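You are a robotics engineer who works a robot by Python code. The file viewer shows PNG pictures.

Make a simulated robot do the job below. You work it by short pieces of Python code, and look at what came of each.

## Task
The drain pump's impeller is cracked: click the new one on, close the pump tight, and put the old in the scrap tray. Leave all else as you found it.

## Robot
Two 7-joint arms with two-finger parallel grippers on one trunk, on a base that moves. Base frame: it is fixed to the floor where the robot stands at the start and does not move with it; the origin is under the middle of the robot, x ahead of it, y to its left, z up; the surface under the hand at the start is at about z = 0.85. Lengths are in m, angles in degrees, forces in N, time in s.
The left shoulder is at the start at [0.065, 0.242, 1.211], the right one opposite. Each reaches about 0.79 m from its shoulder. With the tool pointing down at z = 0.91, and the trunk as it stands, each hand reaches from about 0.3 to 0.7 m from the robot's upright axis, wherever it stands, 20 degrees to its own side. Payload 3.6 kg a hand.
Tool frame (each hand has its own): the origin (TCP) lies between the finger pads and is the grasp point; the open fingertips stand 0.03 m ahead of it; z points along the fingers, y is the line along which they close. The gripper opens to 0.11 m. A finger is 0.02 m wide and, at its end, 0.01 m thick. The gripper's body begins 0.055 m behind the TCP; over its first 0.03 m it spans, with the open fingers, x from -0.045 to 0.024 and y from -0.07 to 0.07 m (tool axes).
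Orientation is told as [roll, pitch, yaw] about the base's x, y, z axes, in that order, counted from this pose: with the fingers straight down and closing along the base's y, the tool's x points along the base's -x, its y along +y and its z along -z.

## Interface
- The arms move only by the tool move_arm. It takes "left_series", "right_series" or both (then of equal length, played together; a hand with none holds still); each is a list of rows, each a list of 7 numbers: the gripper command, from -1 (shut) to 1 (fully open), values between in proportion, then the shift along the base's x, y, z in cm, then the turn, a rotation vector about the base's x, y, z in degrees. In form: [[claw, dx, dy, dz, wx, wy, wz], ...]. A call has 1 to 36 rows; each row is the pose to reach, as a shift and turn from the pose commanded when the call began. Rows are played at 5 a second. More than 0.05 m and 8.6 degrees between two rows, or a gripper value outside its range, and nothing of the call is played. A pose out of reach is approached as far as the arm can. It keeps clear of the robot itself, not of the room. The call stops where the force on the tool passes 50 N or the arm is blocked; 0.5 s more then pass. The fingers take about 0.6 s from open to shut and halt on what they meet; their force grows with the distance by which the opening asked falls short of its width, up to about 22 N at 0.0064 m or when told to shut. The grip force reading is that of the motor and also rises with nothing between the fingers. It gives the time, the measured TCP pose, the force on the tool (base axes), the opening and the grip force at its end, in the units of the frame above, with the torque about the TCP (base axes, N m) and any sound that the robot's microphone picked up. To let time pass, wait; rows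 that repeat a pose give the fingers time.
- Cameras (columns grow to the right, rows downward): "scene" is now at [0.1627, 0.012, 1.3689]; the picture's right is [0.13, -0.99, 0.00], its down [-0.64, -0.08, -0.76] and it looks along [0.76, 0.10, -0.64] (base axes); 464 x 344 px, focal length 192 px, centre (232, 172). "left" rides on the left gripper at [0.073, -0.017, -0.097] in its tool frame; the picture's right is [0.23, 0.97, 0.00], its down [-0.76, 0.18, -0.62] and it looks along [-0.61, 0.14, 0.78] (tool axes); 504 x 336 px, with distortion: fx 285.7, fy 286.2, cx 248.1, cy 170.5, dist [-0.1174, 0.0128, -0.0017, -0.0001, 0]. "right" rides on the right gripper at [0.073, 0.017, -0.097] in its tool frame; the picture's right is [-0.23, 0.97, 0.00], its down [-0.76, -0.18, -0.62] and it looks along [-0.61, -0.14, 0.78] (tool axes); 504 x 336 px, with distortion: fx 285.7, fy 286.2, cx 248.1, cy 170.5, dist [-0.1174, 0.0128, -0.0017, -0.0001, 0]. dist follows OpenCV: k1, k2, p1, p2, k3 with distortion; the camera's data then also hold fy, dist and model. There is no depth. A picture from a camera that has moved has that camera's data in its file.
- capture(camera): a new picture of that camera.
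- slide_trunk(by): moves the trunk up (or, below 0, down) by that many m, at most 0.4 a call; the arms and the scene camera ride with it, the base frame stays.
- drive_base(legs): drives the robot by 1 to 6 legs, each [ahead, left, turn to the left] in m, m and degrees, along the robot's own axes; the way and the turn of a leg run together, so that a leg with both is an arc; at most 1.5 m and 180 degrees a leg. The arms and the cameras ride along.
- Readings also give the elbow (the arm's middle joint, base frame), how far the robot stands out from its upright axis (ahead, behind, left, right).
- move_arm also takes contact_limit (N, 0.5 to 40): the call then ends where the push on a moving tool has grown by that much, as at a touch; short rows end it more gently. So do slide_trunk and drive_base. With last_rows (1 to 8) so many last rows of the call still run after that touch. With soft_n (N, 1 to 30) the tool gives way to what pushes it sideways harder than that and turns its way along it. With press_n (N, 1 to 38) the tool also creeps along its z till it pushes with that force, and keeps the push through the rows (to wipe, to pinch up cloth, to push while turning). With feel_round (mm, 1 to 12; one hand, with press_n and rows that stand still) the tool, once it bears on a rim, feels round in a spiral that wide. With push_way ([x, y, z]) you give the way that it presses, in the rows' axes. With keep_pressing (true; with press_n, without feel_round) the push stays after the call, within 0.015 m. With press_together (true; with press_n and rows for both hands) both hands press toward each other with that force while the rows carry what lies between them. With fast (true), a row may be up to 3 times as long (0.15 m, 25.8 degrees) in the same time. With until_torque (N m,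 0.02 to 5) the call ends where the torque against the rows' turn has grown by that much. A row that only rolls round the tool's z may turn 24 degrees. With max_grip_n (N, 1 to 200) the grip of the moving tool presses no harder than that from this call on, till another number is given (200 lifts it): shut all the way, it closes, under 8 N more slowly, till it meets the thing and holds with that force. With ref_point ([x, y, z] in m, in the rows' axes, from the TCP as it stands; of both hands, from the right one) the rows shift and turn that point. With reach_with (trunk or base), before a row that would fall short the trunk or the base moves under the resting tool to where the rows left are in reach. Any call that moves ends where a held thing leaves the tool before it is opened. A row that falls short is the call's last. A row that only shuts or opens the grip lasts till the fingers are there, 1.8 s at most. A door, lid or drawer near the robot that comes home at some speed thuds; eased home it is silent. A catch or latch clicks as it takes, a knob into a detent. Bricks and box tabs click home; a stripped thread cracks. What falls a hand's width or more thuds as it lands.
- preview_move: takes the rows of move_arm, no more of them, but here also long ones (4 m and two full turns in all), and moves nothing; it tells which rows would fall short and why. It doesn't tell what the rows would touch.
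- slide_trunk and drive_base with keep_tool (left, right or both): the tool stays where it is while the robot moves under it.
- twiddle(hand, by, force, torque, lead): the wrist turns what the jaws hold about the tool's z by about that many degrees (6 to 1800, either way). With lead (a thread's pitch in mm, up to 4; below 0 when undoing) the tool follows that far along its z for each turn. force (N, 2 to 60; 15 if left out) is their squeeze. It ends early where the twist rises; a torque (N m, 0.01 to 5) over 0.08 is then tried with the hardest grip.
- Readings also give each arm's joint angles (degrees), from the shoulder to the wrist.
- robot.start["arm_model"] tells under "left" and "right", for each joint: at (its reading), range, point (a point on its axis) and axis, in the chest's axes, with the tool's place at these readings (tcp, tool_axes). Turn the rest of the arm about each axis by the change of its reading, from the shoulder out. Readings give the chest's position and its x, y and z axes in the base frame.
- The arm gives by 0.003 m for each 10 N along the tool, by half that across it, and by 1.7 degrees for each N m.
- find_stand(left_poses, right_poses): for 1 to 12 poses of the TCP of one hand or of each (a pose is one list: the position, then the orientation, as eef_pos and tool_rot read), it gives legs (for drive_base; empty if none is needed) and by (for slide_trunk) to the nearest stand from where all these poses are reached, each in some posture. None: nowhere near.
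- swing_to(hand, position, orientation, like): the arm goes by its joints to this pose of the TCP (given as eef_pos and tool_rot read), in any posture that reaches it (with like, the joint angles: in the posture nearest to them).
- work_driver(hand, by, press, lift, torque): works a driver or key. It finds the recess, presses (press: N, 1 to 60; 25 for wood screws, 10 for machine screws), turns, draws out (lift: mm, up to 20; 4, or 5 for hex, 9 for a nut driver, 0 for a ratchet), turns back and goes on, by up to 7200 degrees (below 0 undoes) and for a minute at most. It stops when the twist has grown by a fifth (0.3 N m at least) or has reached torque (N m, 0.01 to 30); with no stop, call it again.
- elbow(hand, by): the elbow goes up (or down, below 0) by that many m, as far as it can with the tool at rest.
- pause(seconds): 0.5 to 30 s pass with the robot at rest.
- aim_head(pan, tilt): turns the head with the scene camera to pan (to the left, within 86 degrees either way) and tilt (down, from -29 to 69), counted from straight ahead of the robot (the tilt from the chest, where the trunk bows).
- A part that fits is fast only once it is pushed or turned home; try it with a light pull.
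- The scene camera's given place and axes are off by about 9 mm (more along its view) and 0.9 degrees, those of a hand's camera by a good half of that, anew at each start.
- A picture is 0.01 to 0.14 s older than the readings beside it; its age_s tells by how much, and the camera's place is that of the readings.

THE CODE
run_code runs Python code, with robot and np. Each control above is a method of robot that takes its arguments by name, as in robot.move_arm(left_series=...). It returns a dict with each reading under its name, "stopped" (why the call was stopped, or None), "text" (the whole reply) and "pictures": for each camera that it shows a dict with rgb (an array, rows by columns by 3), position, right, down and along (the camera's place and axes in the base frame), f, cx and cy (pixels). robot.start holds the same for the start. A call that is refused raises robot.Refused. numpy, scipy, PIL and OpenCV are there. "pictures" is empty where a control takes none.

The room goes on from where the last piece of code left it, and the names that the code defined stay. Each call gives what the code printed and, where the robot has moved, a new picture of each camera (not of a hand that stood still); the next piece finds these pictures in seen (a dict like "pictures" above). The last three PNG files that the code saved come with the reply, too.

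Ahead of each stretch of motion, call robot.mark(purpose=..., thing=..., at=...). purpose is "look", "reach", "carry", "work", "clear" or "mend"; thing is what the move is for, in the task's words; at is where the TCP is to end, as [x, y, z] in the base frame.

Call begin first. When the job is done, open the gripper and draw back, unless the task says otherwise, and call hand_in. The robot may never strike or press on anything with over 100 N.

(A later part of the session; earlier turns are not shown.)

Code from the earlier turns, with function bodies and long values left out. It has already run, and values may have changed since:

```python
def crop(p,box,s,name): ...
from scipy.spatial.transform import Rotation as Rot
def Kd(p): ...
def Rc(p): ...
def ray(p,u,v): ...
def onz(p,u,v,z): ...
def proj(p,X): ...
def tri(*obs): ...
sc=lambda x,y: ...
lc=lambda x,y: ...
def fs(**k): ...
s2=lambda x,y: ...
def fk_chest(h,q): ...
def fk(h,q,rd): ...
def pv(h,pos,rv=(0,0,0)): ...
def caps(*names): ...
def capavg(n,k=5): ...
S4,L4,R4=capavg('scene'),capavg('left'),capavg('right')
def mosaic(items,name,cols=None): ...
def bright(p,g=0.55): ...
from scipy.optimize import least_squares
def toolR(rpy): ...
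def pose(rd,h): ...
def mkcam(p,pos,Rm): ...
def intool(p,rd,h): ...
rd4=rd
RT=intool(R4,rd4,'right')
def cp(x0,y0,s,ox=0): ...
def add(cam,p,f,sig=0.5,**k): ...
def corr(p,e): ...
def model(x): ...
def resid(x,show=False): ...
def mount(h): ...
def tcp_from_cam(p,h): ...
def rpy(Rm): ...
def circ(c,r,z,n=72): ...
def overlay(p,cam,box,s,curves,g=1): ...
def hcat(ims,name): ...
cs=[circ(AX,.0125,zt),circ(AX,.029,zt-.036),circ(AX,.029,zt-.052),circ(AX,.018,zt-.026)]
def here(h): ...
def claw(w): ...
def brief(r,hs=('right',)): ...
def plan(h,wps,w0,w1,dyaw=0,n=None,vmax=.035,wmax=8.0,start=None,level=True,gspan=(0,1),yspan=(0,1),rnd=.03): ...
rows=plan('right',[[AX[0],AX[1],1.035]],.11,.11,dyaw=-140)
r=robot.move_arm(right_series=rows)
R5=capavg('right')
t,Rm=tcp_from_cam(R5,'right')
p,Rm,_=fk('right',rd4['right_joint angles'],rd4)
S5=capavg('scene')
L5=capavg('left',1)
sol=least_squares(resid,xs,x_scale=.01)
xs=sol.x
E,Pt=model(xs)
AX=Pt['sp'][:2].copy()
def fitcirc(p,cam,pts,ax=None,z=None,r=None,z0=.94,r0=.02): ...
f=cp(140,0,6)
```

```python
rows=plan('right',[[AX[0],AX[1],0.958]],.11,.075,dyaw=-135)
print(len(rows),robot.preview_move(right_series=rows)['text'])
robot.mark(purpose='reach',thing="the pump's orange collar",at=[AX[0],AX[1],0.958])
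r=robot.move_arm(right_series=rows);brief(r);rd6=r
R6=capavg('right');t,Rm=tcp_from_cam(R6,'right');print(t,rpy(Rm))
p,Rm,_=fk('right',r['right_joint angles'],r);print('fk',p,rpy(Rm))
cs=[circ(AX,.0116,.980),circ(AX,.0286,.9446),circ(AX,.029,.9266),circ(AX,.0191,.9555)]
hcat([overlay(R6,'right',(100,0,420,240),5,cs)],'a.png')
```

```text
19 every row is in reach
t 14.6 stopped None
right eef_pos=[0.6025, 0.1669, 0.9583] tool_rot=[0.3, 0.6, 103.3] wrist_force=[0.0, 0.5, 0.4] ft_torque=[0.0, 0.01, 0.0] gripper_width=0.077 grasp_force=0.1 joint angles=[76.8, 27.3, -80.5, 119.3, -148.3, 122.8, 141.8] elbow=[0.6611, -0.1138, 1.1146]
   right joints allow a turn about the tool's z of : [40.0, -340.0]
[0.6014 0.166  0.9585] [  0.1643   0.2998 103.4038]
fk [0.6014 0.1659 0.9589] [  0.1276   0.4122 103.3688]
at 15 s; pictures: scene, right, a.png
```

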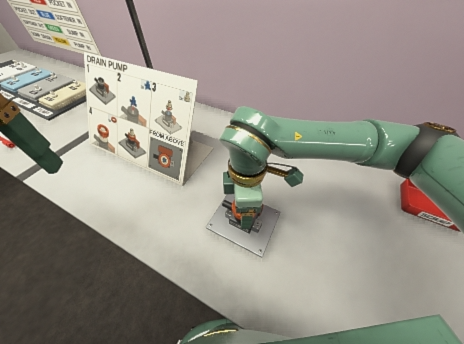

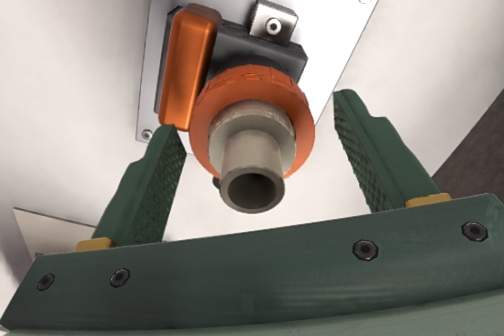

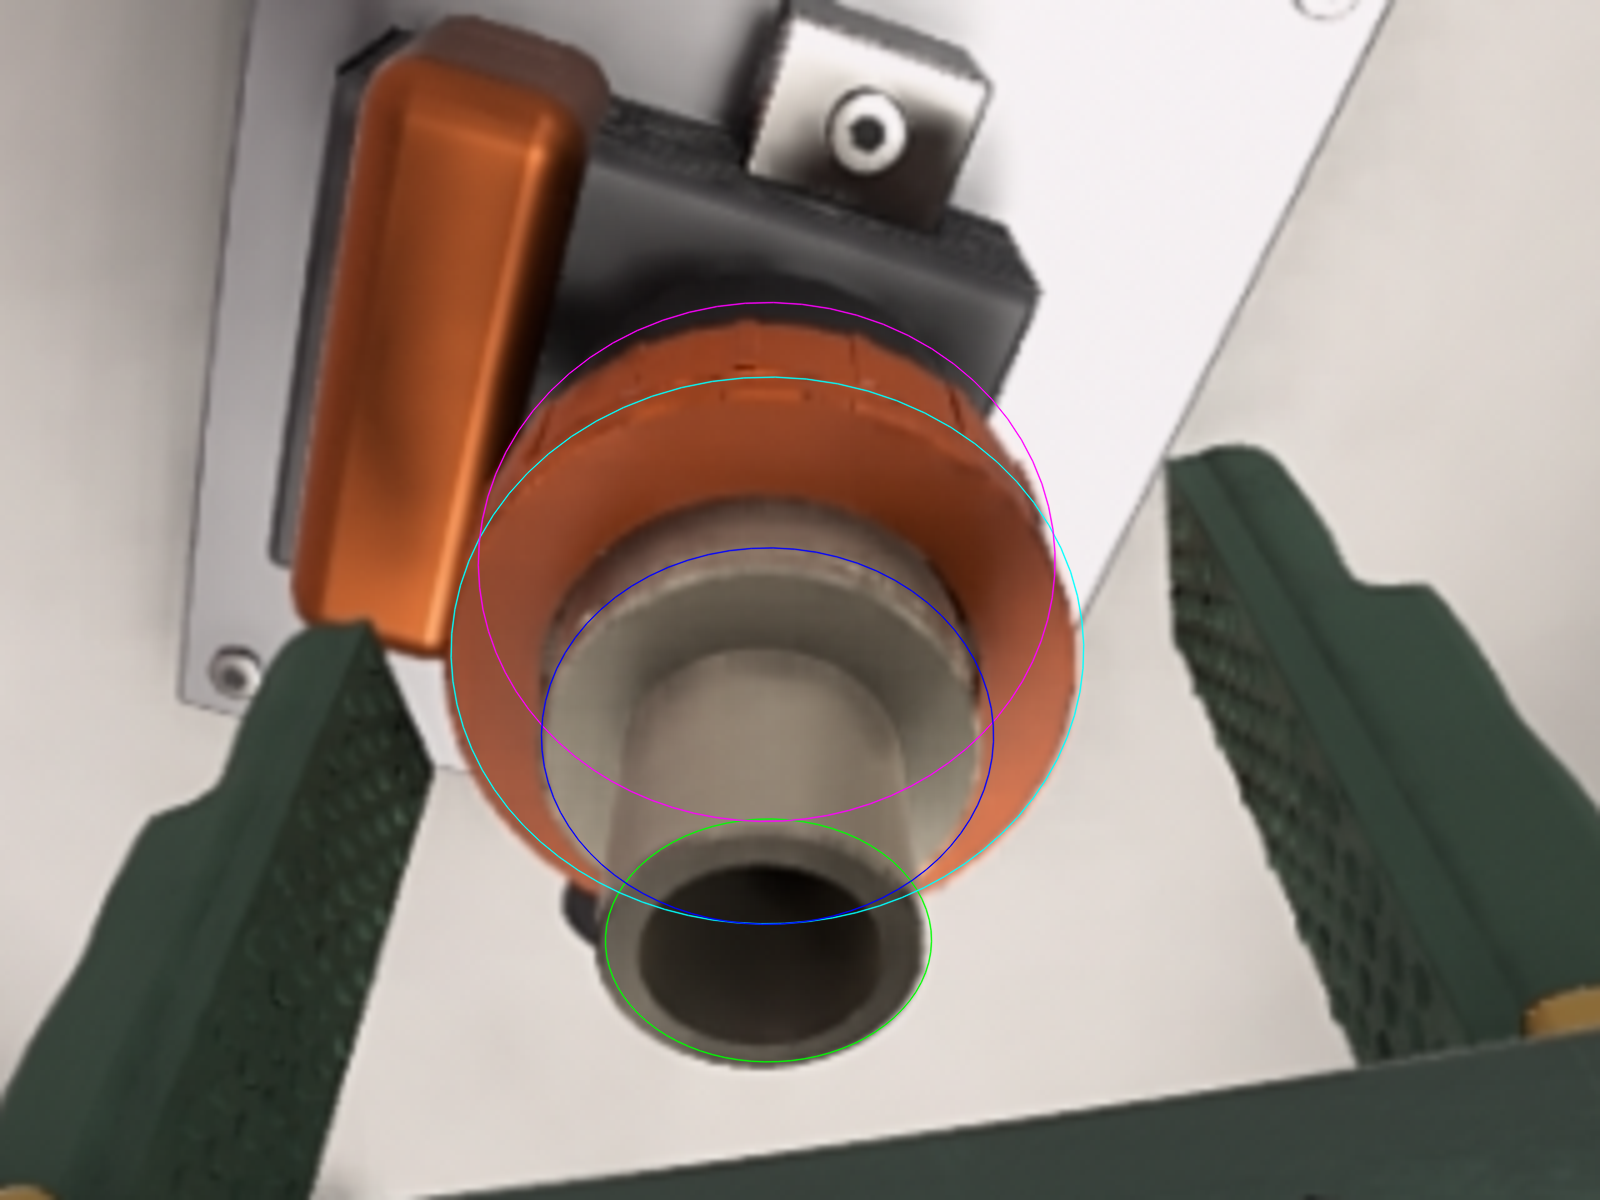

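```python
f=cp(100,0,5)
add('right',R6,f,D=(181,699),d=(235,673),sp=(760,957))
add('right',RT,f,gmn=(369,620),gmf=(434,773),gpn=(1166,460),gpf=(1174,635))
_model=model
def model(x):
    E,Pt=_model(x);fw,fy,fz=x[35:38];gy=fy-(.1098-.077)/2
    Pt.update(gmn=[fw,-gy,fz],gmf=[-fw,-gy,fz],gpn=[fw,gy,fz],gpf=[-fw,gy,fz]);return E,Pt
sol=least_squares(resid,xs,x_scale=.01);xs=sol.x;resid(xs,True)
print(sol.cost,len(sol.fun));E,Pt=model(xs);print(E);print(xs[18:])
AX=Pt['sp'][:2].copy()
ring=[f(*u) for u in[(446,670),(1076,670),(765,400),(560,880),(950,885),(478,790),(1040,795)]]
print('ring top',fitcirc(R6,'right',ring,ax=AX),fitcirc(R6,'right',ring,r=.0286))
print('tool ring top',fitcirc(RT,'right',ring,r=.0286,z0=.013))
sp=[f(*u) for u in[(596,950),(923,950),(760,836),(760,1069)]]
print('spout',fitcirc(R6,'right',sp,ax=AX),fitcirc(R6,'right',sp,r=.0116,z0=.98),fitcirc(RT,'right',sp,r=.0116,z0=-.02))
print('ring bottom',fitcirc(R6,'right',[f(*u) for u in[(760,322),(650,343),(870,340)]],ax=AX,r=.029))
```

```text
right C [-0.8 -0. ]
right sp [-0.9  1. ]
right B [ 0.5 -0.9]
left A [-0.8 -0.2]
right fpf [-0.2  1. ]
left s1 [-1.7  0.7]
right b [-0.5 -1. ]
right sp [-0.9 -0.2]
58.822374738138095 194
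{'scene': array([ 0.0063,  0.0102,  0.0094, -0.0088, -0.0054, -0.0121]), 'left': array([-0.0016,  0.0021,  0.0125, -0.0125, -0.007 ,  0.003 ]), 'right': array([-0.0025,  0.0026,  0.0026, -0.0087, -0.0023, -0.013 ])}
[ 0.6098  0.1623  0.861  -0.2898  0.0665  0.0792  0.0093  0.0023  0.6027
  0.1647  0.9801  0.9004  0.0149  0.877   0.8686  0.3147  0.8548  0.0095
  0.0559  0.028   0.0233 -0.0659  0.0455  0.025 ]
ring top (array([0.6027, 0.1647]), np.float64(0.947), np.float64(0.0282), 0.0002) (array([0.6028, 0.1656]), np.float64(0.9456), 0.0286, 0.0001)
tool ring top (array([ 0.0007, -0.0013]), np.float64(0.0128), 0.0286, 0.0002)
spout (array([0.6027, 0.1647]), np.float64(0.9805), np.float64(0.0115), 0.0003) (array([0.6029, 0.1655]), np.float64(0.9797), 0.0116, 0.0002) (array([ 0.0011, -0.0012]), np.float64(-0.0214), 0.0116, 0.0002)
ring bottom (array([0.6027, 0.1647]), np.float64(0.9303), 0.029, 0.0001)
at 15 s; pictures: none, as the robot has not moved
```

```python
CMD={'right':(np.array([0.6006,0.166,0.9588]),toolR([0.02,0.28,103.36])),'left':(np.array([0.4696,0.4524,1.1862]),toolR([0,0,18.4]))}
LOG=[]
def run(**k):
    r=robot.move_arm(**k);hs=[h for h in('left','right') if h+'_series' in k]
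    for h in hs:
        row=np.array(k[h+'_series'][-1]);p,Rm=CMD[h]
        CMD[h]=(p+row[1:4]/100,Rot.from_rotvec(row[4:],degrees=True).as_matrix()@Rm)
    brief(r,hs)
    for h in hs:
        t,Rm=here(h);print('  cam',t,rpy(Rm).round(2),'cmd',CMD[h][0],rpy(CMD[h][1]).round(2))
        if r['stopped'] or any(a in k for a in('press_n','soft_n')): CMD[h]=(t,Rm);print('  cmd reset')
    LOG.append(r);return r
def row(h,w,pos=None,yaw=None,d=None):
    p,Rm=CMD[h];e=rpy(Rm)
    tgt=np.array(pos) if pos is not None else p+(np.array(d) if d is not None else 0)
    rv=Rot.from_matrix(toolR([0,0,e[2] if yaw is None else yaw])@Rm.T).as_rotvec(degrees=True)
    return [float(x) for x in[claw(w),*((tgt-p)*100),*rv]]
robot.mark(purpose='reach',thing="the pump's orange collar",at=[0.6022,0.1652,0.9588])
r=run(right_series=[row('right',.066,[0.6022,0.1652,0.9588]),row('right',0,[0.6022,0.1652,0.9588])])
```

```text
t 15.5 stopped None
right eef_pos=[0.603, 0.1672, 0.9576] tool_rot=[0.2, 0.0, 103.3] wrist_force=[-1.5, 2.7, 0.2] ft_torque=[0.05, -0.01, 0.0] gripper_width=0.0573 grasp_force=21.5 joint angles=[76.5, 27.7, -80.2, 119.3, -148.2, 122.3, 141.7] elbow=[0.6616, -0.1153, 1.1128]
   right joints allow a turn about the tool's z of : [40.0, -340.0]
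  cam [0.6023 0.1668 0.9582] [  0.24  -0.06 103.34] cmd [0.6022 0.1652 0.9588] [  0.     0.   103.36]
at 16 s; pictures: scene, right
```

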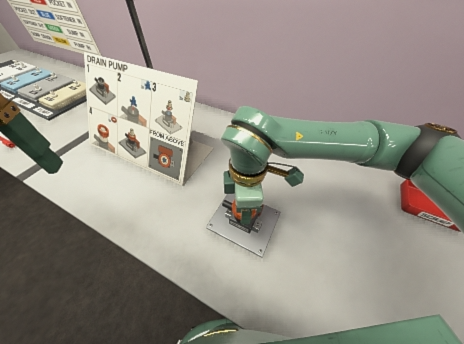

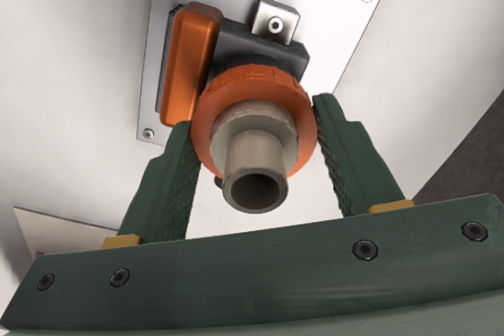

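```python
R7=capavg('right')
def turnrows(deg,pitch,step=15,w=0,dxy=(0,0)):
    n=int(np.ceil(abs(deg)/step));return [[claw(w),dxy[0]*100*min(1,(i+1)/3),dxy[1]*100*min(1,(i+1)/3),pitch/10*deg/360*(i+1)/n,0,0,deg*(i+1)/n] for i in range(n)]
robot.mark(purpose='work',thing="the pump's orange collar (unscrew)",at=[0.6022,0.1652,0.96])
r=run(right_series=turnrows(100,3,10),until_torque=1.6)
R8=capavg('right')
mosaic([(R7,(170,40,340,220),4.5),(R8,(170,40,340,220),4.5)],'a.png')
```

```text
t 17.9 stopped None
right eef_pos=[0.603, 0.1648, 0.9591] tool_rot=[0.3, -0.2, -156.9] wrist_force=[-2.9, -2.0, 0.0] ft_torque=[0.02, 0.04, -0.01] gripper_width=0.0573 grasp_force=22.2 joint angles=[91.3, 28.1, -95.9, 119.4, -130.7, 102.9, 55.1] elbow=[0.6756, -0.1117, 1.1802]
   right joints allow a turn about the tool's z of : [140.0, -240.0]
  cam [0.6003 0.1652 0.9591] [   0.22   -0.35 -156.97] cmd [0.6022 0.1652 0.9596] [   0.      0.   -156.64]
at 18 s; pictures: scene, right, a.png
```

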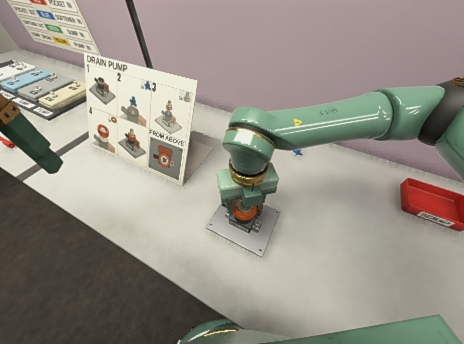

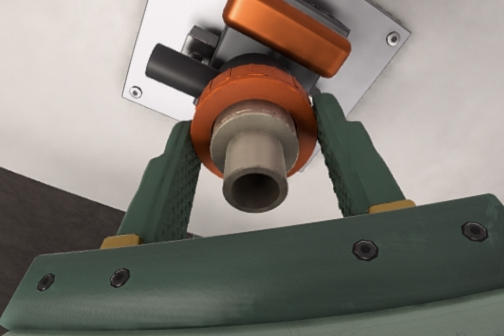

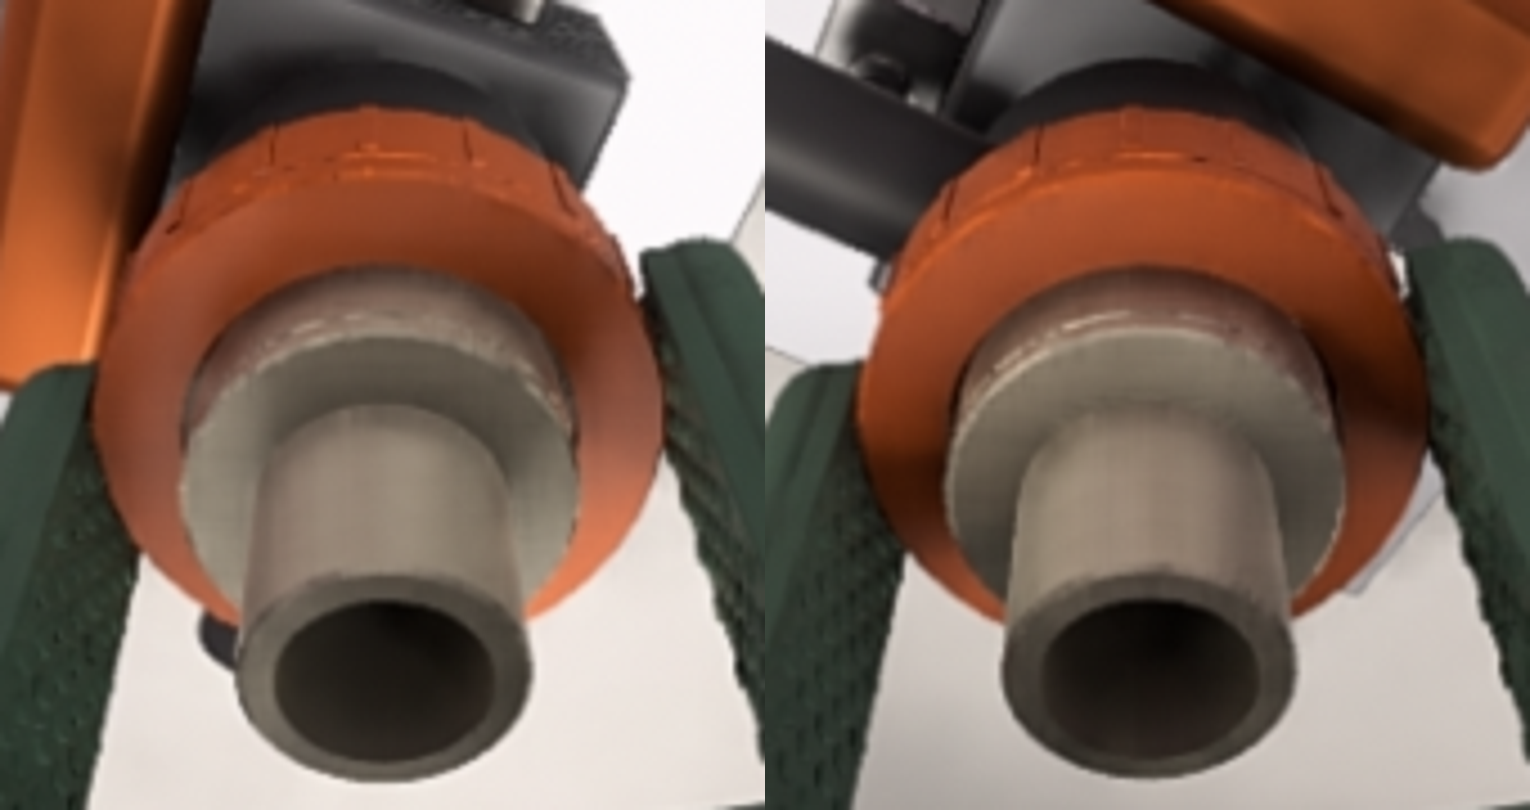

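```python
rows=turnrows(210,3+1.0*360/210,17.5,dxy=(-0.0005,0))
print(robot.preview_move(right_series=rows)['text'])
r=run(right_series=rows,until_torque=1.0)
R9=capavg('right')
mosaic([(R8,(170,40,340,220),4.5),(R9,(170,40,340,220),4.5)],'a.png')
```

```text
every row is in reach
t 20.7 stopped None
right eef_pos=[0.6036, 0.1656, 0.9599] tool_rot=[0.1, -0.1, 53.6] wrist_force=[1.5, 2.4, -4.1] ft_torque=[-0.01, -0.04, -0.05] gripper_width=0.0573 grasp_force=21.9 joint angles=[113.7, 21.9, -119.5, 119.6, -107.8, 73.4, -142.6] elbow=[0.6742, -0.0865, 1.2833]
   right joints allow a turn about the tool's z of : [350.0, -30.0]
  cam [0.6037 0.166  0.9607] [ 0.2  -0.19 53.64] cmd [0.6017 0.1652 0.9624] [ 0.    0.   53.36]
at 21 s; pictures: scene, right, a.png
```

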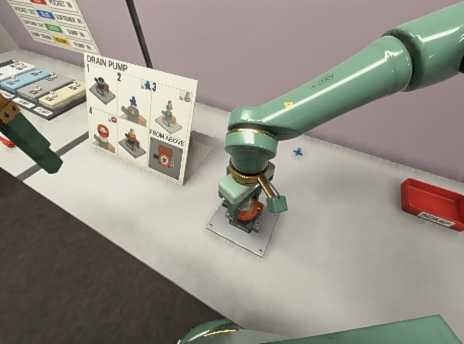

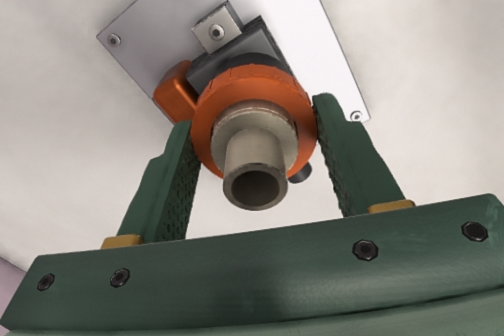

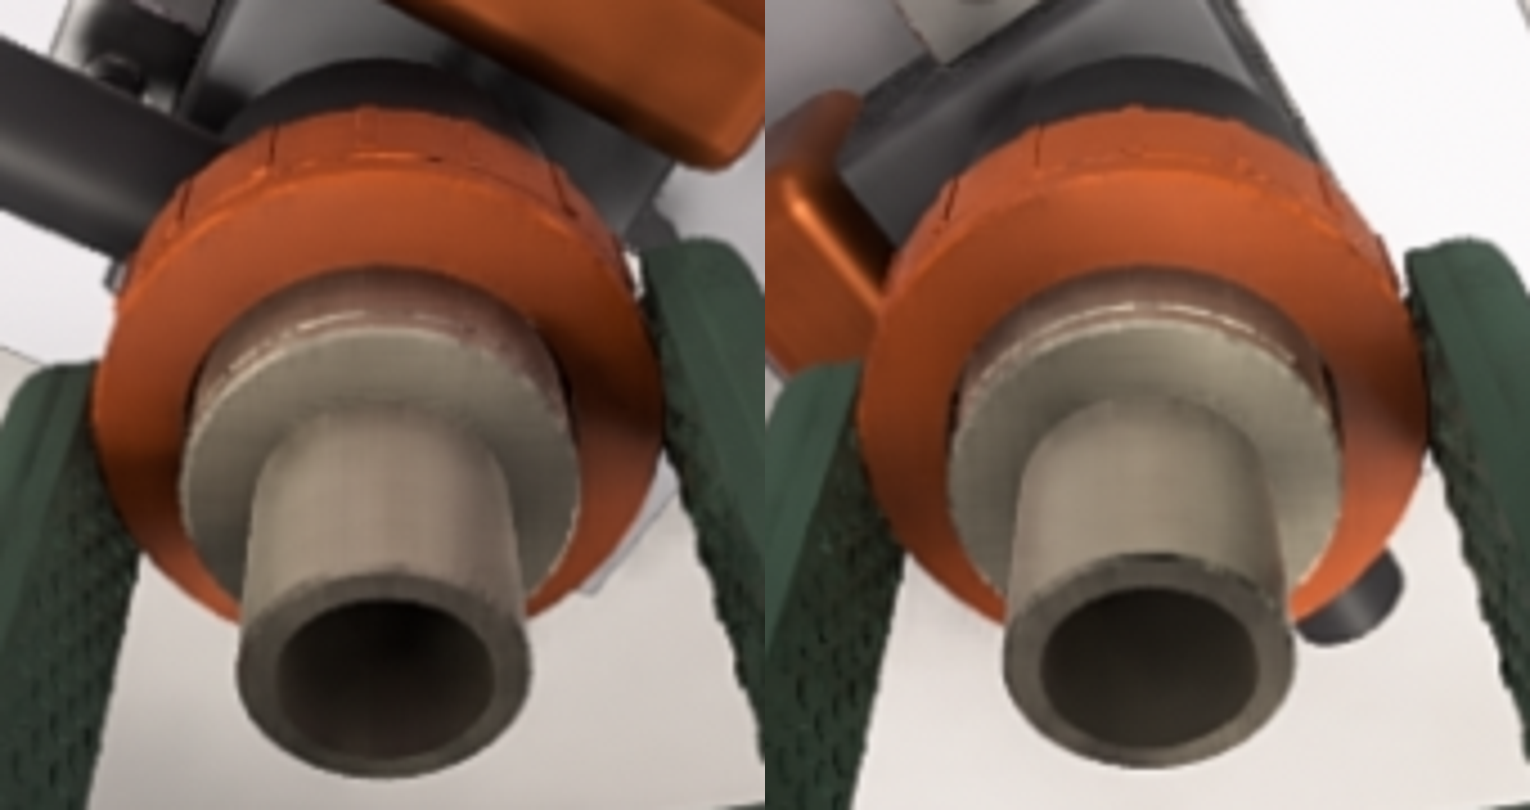

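```python
def backrows(deg,dz,dxy=(0,0),w=.068):
    n=int(np.ceil(abs(deg)/22.));d=[dxy[0]*100,dxy[1]*100,dz*100]
    return [[claw(w),*d,0,0,0]]*2+[[claw(w),*d,0,0,deg*(i+1)/n] for i in range(n)]+[[-1,*d,0,0,deg]]
rows=backrows(-315,-0.0011)
print(robot.preview_move(right_series=rows)['text'])
r=run(right_series=rows)
R10=capavg('right')
mosaic([(R9,(170,40,340,220),4.5),(R10,(170,40,340,220),4.5)],'a.png')
```

```text
every row is in reach
t 25.3 stopped None
right eef_pos=[0.6041, 0.1654, 0.9606] tool_rot=[0.2, 0.4, 98.4] wrist_force=[2.2, -0.2, -0.3] ft_torque=[-0.07, -0.07, -0.05] gripper_width=0.0556 grasp_force=22.0 joint angles=[76.9, 27.6, -80.2, 119.4, -148.0, 123.0, 146.5] elbow=[0.6639, -0.1127, 1.1135]
   right joints allow a turn about the tool's z of : [40.0, -340.0]
  cam [0.6021 0.1651 0.9609] [ 0.21  0.25 98.47] cmd [0.6017 0.1652 0.9613] [ 0.    0.   98.36]
at 25 s; pictures: scene, right, a.png
```

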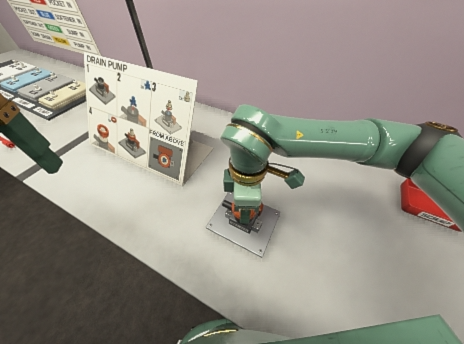

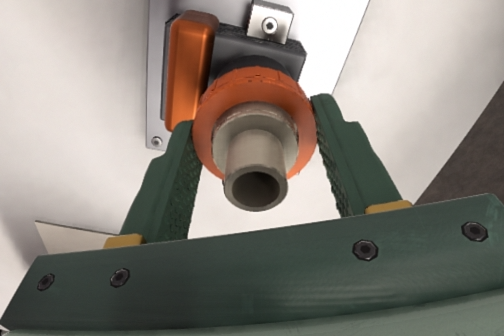

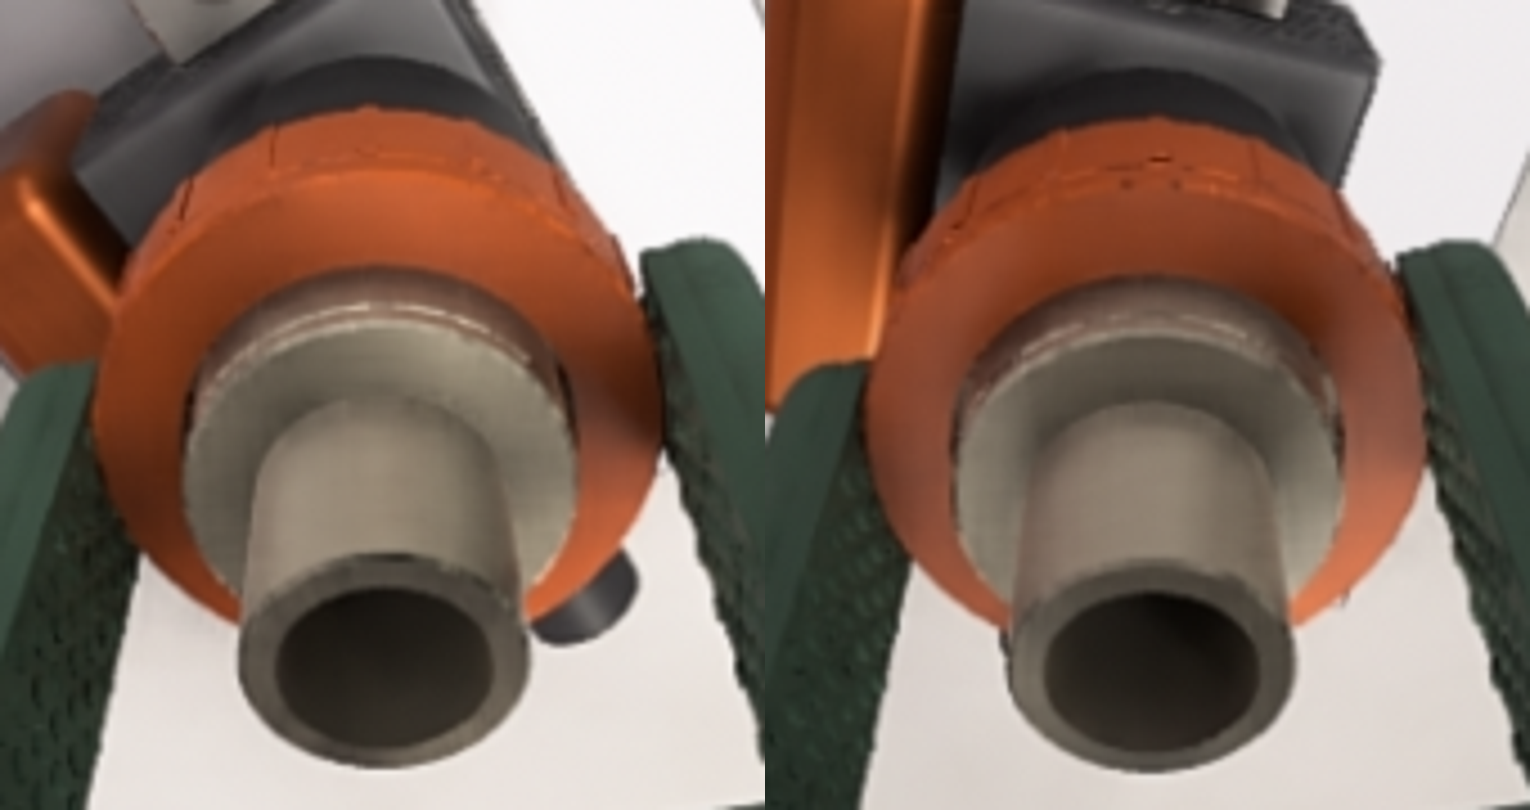

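```python
tot=310
for i in range(3):
    rows=turnrows(105,3+(1.2*360/105 if i==0 else 0),17.5,dxy=(0.0005,0) if i==0 else (0,0))
    r=run(right_series=rows,until_torque=1.0);tot+=105;print('total',tot)
    if r['stopped'] or r['right_wrist_force'][2]>-1.5: break
R11=capavg('right')
mosaic([(R10,(170,40,340,220),4.5),(R11,(170,40,340,220),4.5)],'a.png')
```

```text
t 27.1 stopped None
right eef_pos=[0.6036, 0.1661, 0.9602] tool_rot=[0.1, 0.1, -156.6] wrist_force=[2.8, -0.1, -3.4] ft_torque=[0.03, -0.04, -0.02] gripper_width=0.0556 grasp_force=21.9 joint angles=[92.4, 28.1, -96.5, 119.8, -130.0, 102.1, 55.5] elbow=[0.6771, -0.1121, 1.1813]
   right joints allow a turn about the tool's z of : [140.0, -240.0]
  cam [0.6018 0.1657 0.9614] [   0.07   -0.05 -156.54] cmd [0.6022 0.1652 0.9634] [   0.      0.   -156.64]
total 415
t 28.7 stopped None
right eef_pos=[0.6033, 0.1661, 0.9607] tool_rot=[0.0, 0.1, -51.6] wrist_force=[-2.5, -0.4, -3.8] ft_torque=[0.01, -0.03, -0.06] gripper_width=0.0556 grasp_force=22.1 joint angles=[104.8, 25.7, -109.6, 119.7, -117.1, 86.0, -41.8] elbow=[0.6759, -0.1008, 1.2398]
   right joints allow a turn about the tool's z of : [250.0, -130.0]
  cam [0.6017 0.1655 0.9612] [ -0.05   0.03 -51.54] cmd [0.6022 0.1652 0.9642] [  0.     0.   -51.64]
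total 520
t 30.4 stopped None
right eef_pos=[0.603, 0.1653, 0.9617] tool_rot=[0.1, 0.1, 53.5] wrist_force=[-3.0, 0.1, -6.1] ft_torque=[0.02, -0.03, -0.03] gripper_width=0.0556 grasp_force=22.1 joint angles=[113.9, 22.0, -119.2, 119.7, -107.3, 73.9, -142.9] elbow=[0.6673, -0.0834, 1.2808]
   right joints allow a turn about the tool's z of : [350.0, -30.0]
  cam [0.6027 0.1655 0.9618] [ 0.23  0.06 53.57] cmd [0.6022 0.1652 0.9651] [ 0.    0.   53.36]
total 625
at 30 s; pictures: scene, right, a.png
```

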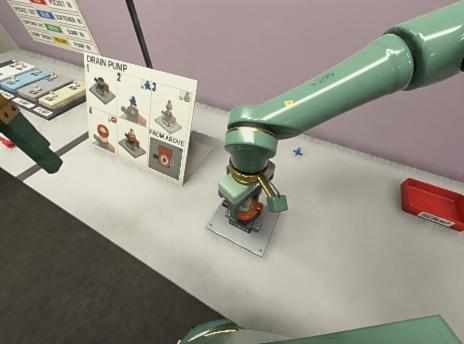

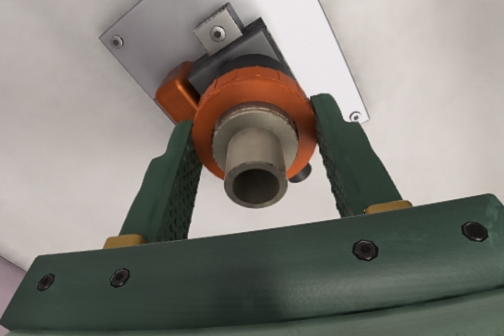

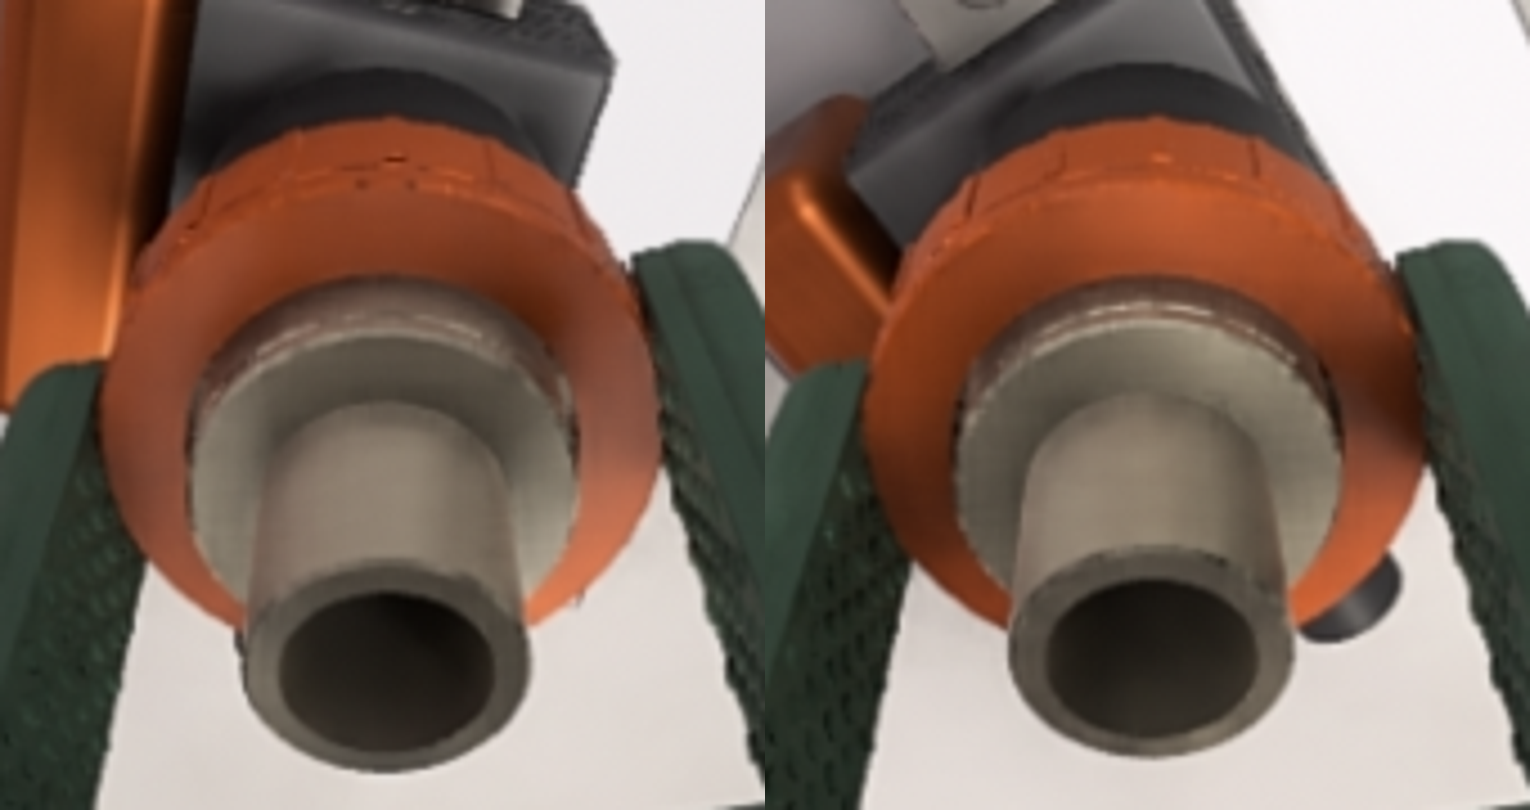

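```python
r=run(right_series=backrows(-315,-0.0028))
for i in range(2):
    rows=turnrows(157.5,2+(1.6*360/157.5 if i==0 else 0),17.5)
    r=run(right_series=rows,until_torque=1.0);tot+=157.5;print('total',tot)
    if r['stopped'] or r['right_wrist_force'][2]>-1.5: break
R12=capavg('right')
mosaic([(R11,(170,40,340,220),4.5),(R12,(170,40,340,220),4.5)],'a.png')
```

```text
t 35.0 stopped None
right eef_pos=[0.6042, 0.1655, 0.9625] tool_rot=[0.4, 0.3, 98.3] wrist_force=[-1.9, -1.6, 0.6] ft_torque=[0.02, 0.0, -0.04] gripper_width=0.0573 grasp_force=22.2 joint angles=[77.9, 27.9, -80.9, 119.5, -146.4, 121.7, 147.4] elbow=[0.6639, -0.1165, 1.1198]
   right joints allow a turn about the tool's z of : [40.0, -340.0]
  cam [0.6026 0.1647 0.9617] [ 0.32  0.14 98.4 ] cmd [0.6022 0.1652 0.9623] [ 0.    0.   98.36]
t 37.3 stopped None
right eef_pos=[0.6042, 0.1657, 0.9631] tool_rot=[0.3, 0.3, -104.1] wrist_force=[-1.7, 3.8, -4.1] ft_torque=[0.05, -0.04, -0.02] gripper_width=0.0573 grasp_force=21.5 joint angles=[99.8, 27.0, -104.0, 119.9, -122.5, 92.9, 7.8] elbow=[0.6763, -0.1068, 1.2163]
   right joints allow a turn about the tool's z of : [190.0, -190.0]
  cam [0.6022 0.1656 0.963 ] [   0.21    0.05 -104.1 ] cmd [0.6022 0.1652 0.9648] [   0.      0.   -104.14]
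total 782.5
t 39.5 stopped None
right eef_pos=[0.6035, 0.1648, 0.9641] tool_rot=[0.4, 0.2, 53.4] wrist_force=[-2.1, -0.5, -0.9] ft_torque=[0.03, 0.2, -0.05] gripper_width=0.0573 grasp_force=22.0 joint angles=[114.4, 22.1, -119.4, 119.8, -106.8, 73.5, -142.9] elbow=[0.6682, -0.0862, 1.2854]
   right joints allow a turn about the tool's z of : [350.0, -30.0]
  cam [0.6025 0.1641 0.9635] [ 0.33  0.01 53.31] cmd [0.6022 0.1652 0.9657] [ 0.    0.   53.36]
total 940.0
at 40 s; pictures: scene, a.png
```

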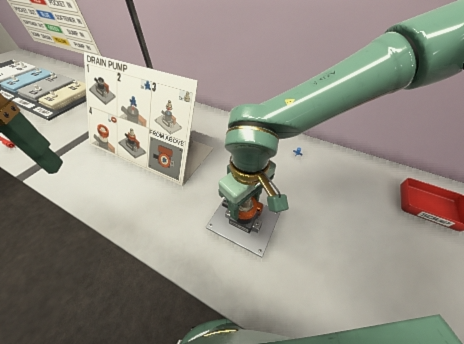

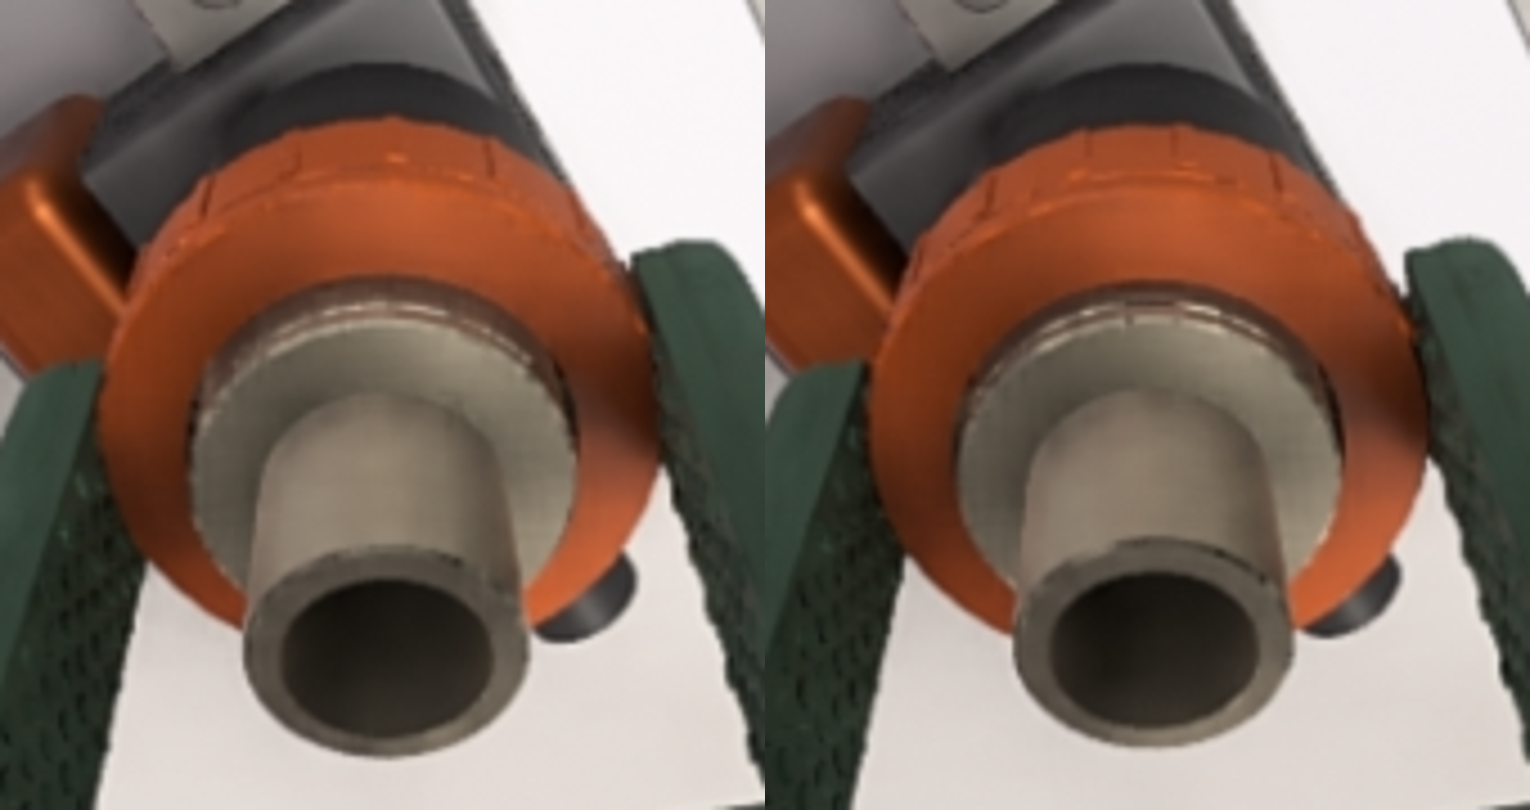

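```python
robot.mark(purpose='work',thing="the pump's orange collar (lift off)",at=[0.6022,0.1652,0.985])
r=run(right_series=[[-1,0,0,z,0,0,0] for z in (.1,.2,.3,.45,.7,1.0,1.4,1.9)],contact_limit=7)
R13=capavg('right')
mosaic([(R12,(170,40,340,220),4.5),(R13,(170,40,340,220),4.5)],'a.png')
```

```text
t 40.9 stopped stopped in row 4 (right hand): the force on the tool changed by as much as was asked; the commanded pose now lies on the row's line, as far along as the tool got
right eef_pos=[0.6035, 0.1647, 0.9641] tool_rot=[0.4, 0.1, 53.5] wrist_force=[-1.3, -0.8, 0.1] ft_torque=[-0.03, 0.05, 0.02] gripper_width=0.0573 grasp_force=21.7 joint angles=[114.3, 22.1, -119.4, 119.8, -106.7, 73.5, -143.0] elbow=[0.6731, -0.0864, 1.2805]
   right joints allow a turn about the tool's z of : [350.0, -30.0]
   stopped in row 4 (right hand) : the force on the tool changed by as much as was asked; the commanded pose now lies on the row's line, as far along as the tool got
  cam [0.6026 0.1641 0.9635] [ 0.4   0.05 53.39] cmd [0.6022 0.1652 0.9847] [ 0.    0.   53.36]
  cmd reset
at 41 s; pictures: scene, a.png
```

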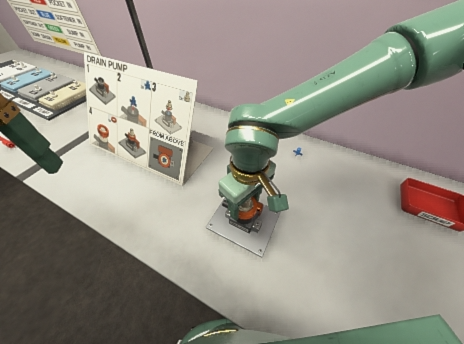

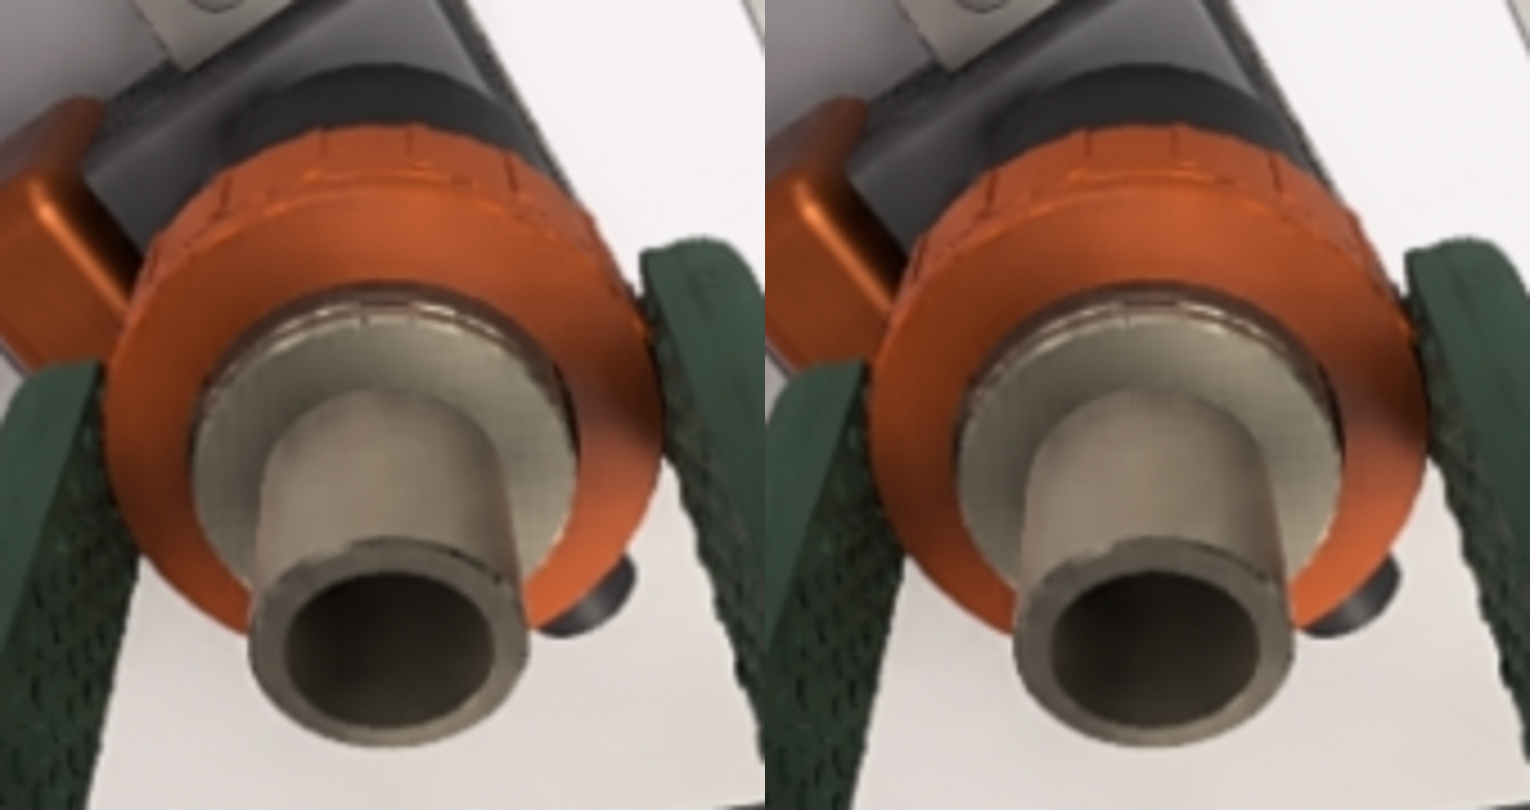

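```python
CMD['right']=(np.array([0.6022,0.1652,0.9640]),toolR([0,0,53.36]))
robot.mark(purpose='work',thing="the pump's orange collar (unscrew)",at=[0.6022,0.1652,0.967])
r=run(right_series=backrows(-315,0))
for i in range(2):
    rows=turnrows(157.5,2+(2.6*360/157.5 if i==0 else 0),17.5)
    r=run(right_series=rows,until_torque=1.0);tot+=157.5;print('total',tot)
    if r['stopped'] or r['right_wrist_force'][2]>-1.5: break
R14=capavg('right')
mosaic([(R13,(170,40,340,220),4.5),(R14,(170,40,340,220),4.5)],'a.png')
```

```text
t 46.0 stopped None
right eef_pos=[0.6044, 0.1656, 0.9639] tool_rot=[0.2, 0.0, 98.4] wrist_force=[-1.1, -0.3, 2.0] ft_torque=[0.02, 0.0, -0.01] gripper_width=0.0556 grasp_force=22.4 joint angles=[78.9, 28.0, -81.5, 119.6, -145.4, 120.6, 148.4] elbow=[0.6641, -0.1159, 1.1226]
   right joints allow a turn about the tool's z of : [40.0, -340.0]
  cam [0.6018 0.1651 0.9647] [ 0.09 -0.09 98.24] cmd [0.6022 0.1652 0.964 ] [ 0.    0.   98.36]
t 48.3 stopped None
right eef_pos=[0.6046, 0.1658, 0.9666] tool_rot=[-0.1, -0.2, -104.0] wrist_force=[-0.5, -0.6, -0.7] ft_torque=[-0.02, 0.04, -0.04] gripper_width=0.0556 grasp_force=21.6 joint angles=[100.7, 27.0, -104.0, 119.7, -121.0, 92.9, 7.2] elbow=[0.6768, -0.1072, 1.2195]
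   right joints allow a turn about the tool's z of : [190.0, -190.0]
  cam [0.6019 0.1642 0.9675] [  -0.15   -0.28 -103.97] cmd [0.6022 0.1652 0.9675] [   0.      0.   -104.14]
total 1097.5
at 48 s; pictures: scene, right, a.png
```

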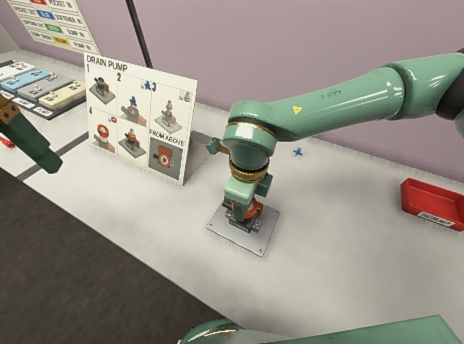

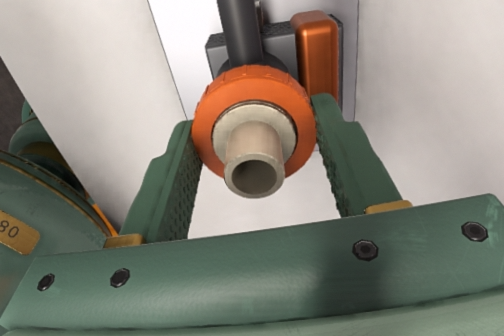

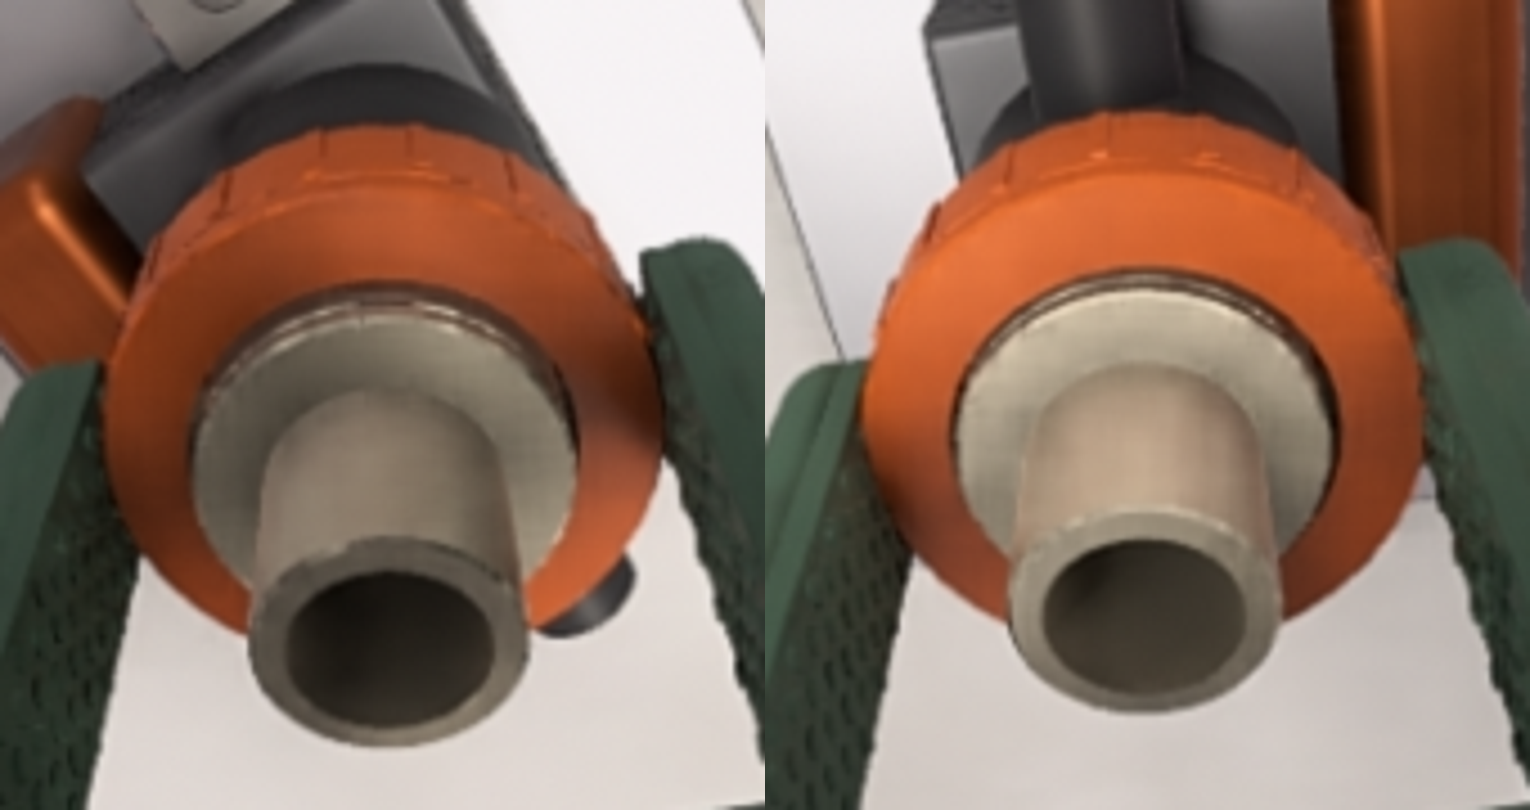

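```python
robot.mark(purpose='carry',thing="the pump's orange collar (lift off, set aside)",at=[0.69,-0.06,0.886])
r=run(right_series=[[-1,0,0,z,0,0,0] for z in (.3,.8,1.3,1.8)],contact_limit=7)
if not r['stopped']:
    r=run(right_series=[[-1,0,0,z,0,0,0] for z in (1,2.5,4)])
R15=capavg('right');S15=capavg('scene')
mosaic([(R15,(150,0,360,220),4),(S15,(195,150,290,265),7)],'a.png')
```

```text
t 49.4 stopped None
right eef_pos=[0.6035, 0.1648, 0.985] tool_rot=[-0.1, -0.2, -104.3] wrist_force=[0.5, 1.1, -0.2] ft_torque=[-0.01, 0.0, -0.03] gripper_width=0.0556 grasp_force=21.3 joint angles=[102.7, 27.4, -102.5, 120.2, -119.1, 94.5, 6.5] elbow=[0.6766, -0.1083, 1.2309]
   right joints allow a turn about the tool's z of : [190.0, -180.0]
  cam [0.603  0.1654 0.9852] [  -0.05   -0.14 -104.21] cmd [0.6022 0.1652 0.9855] [   0.      0.   -104.14]
t 50.4 stopped None
right eef_pos=[0.6046, 0.1649, 1.0254] tool_rot=[-0.1, -0.2, -104.3] wrist_force=[-0.6, 1.1, -0.4] ft_torque=[0.02, 0.03, 0.0] gripper_width=0.0556 grasp_force=21.9 joint angles=[107.1, 27.9, -99.3, 120.7, -114.6, 98.0, 4.3] elbow=[0.6723, -0.1143, 1.2555]
   right joints allow a turn about the tool's z of : [200.0, -180.0]
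  cam [0.6023 0.1644 1.0253] [  -0.08   -0.23 -104.16] cmd [0.6022 0.1652 1.0255] [   0.      0.   -104.14]
at 50 s; pictures: scene, right, a.png
```

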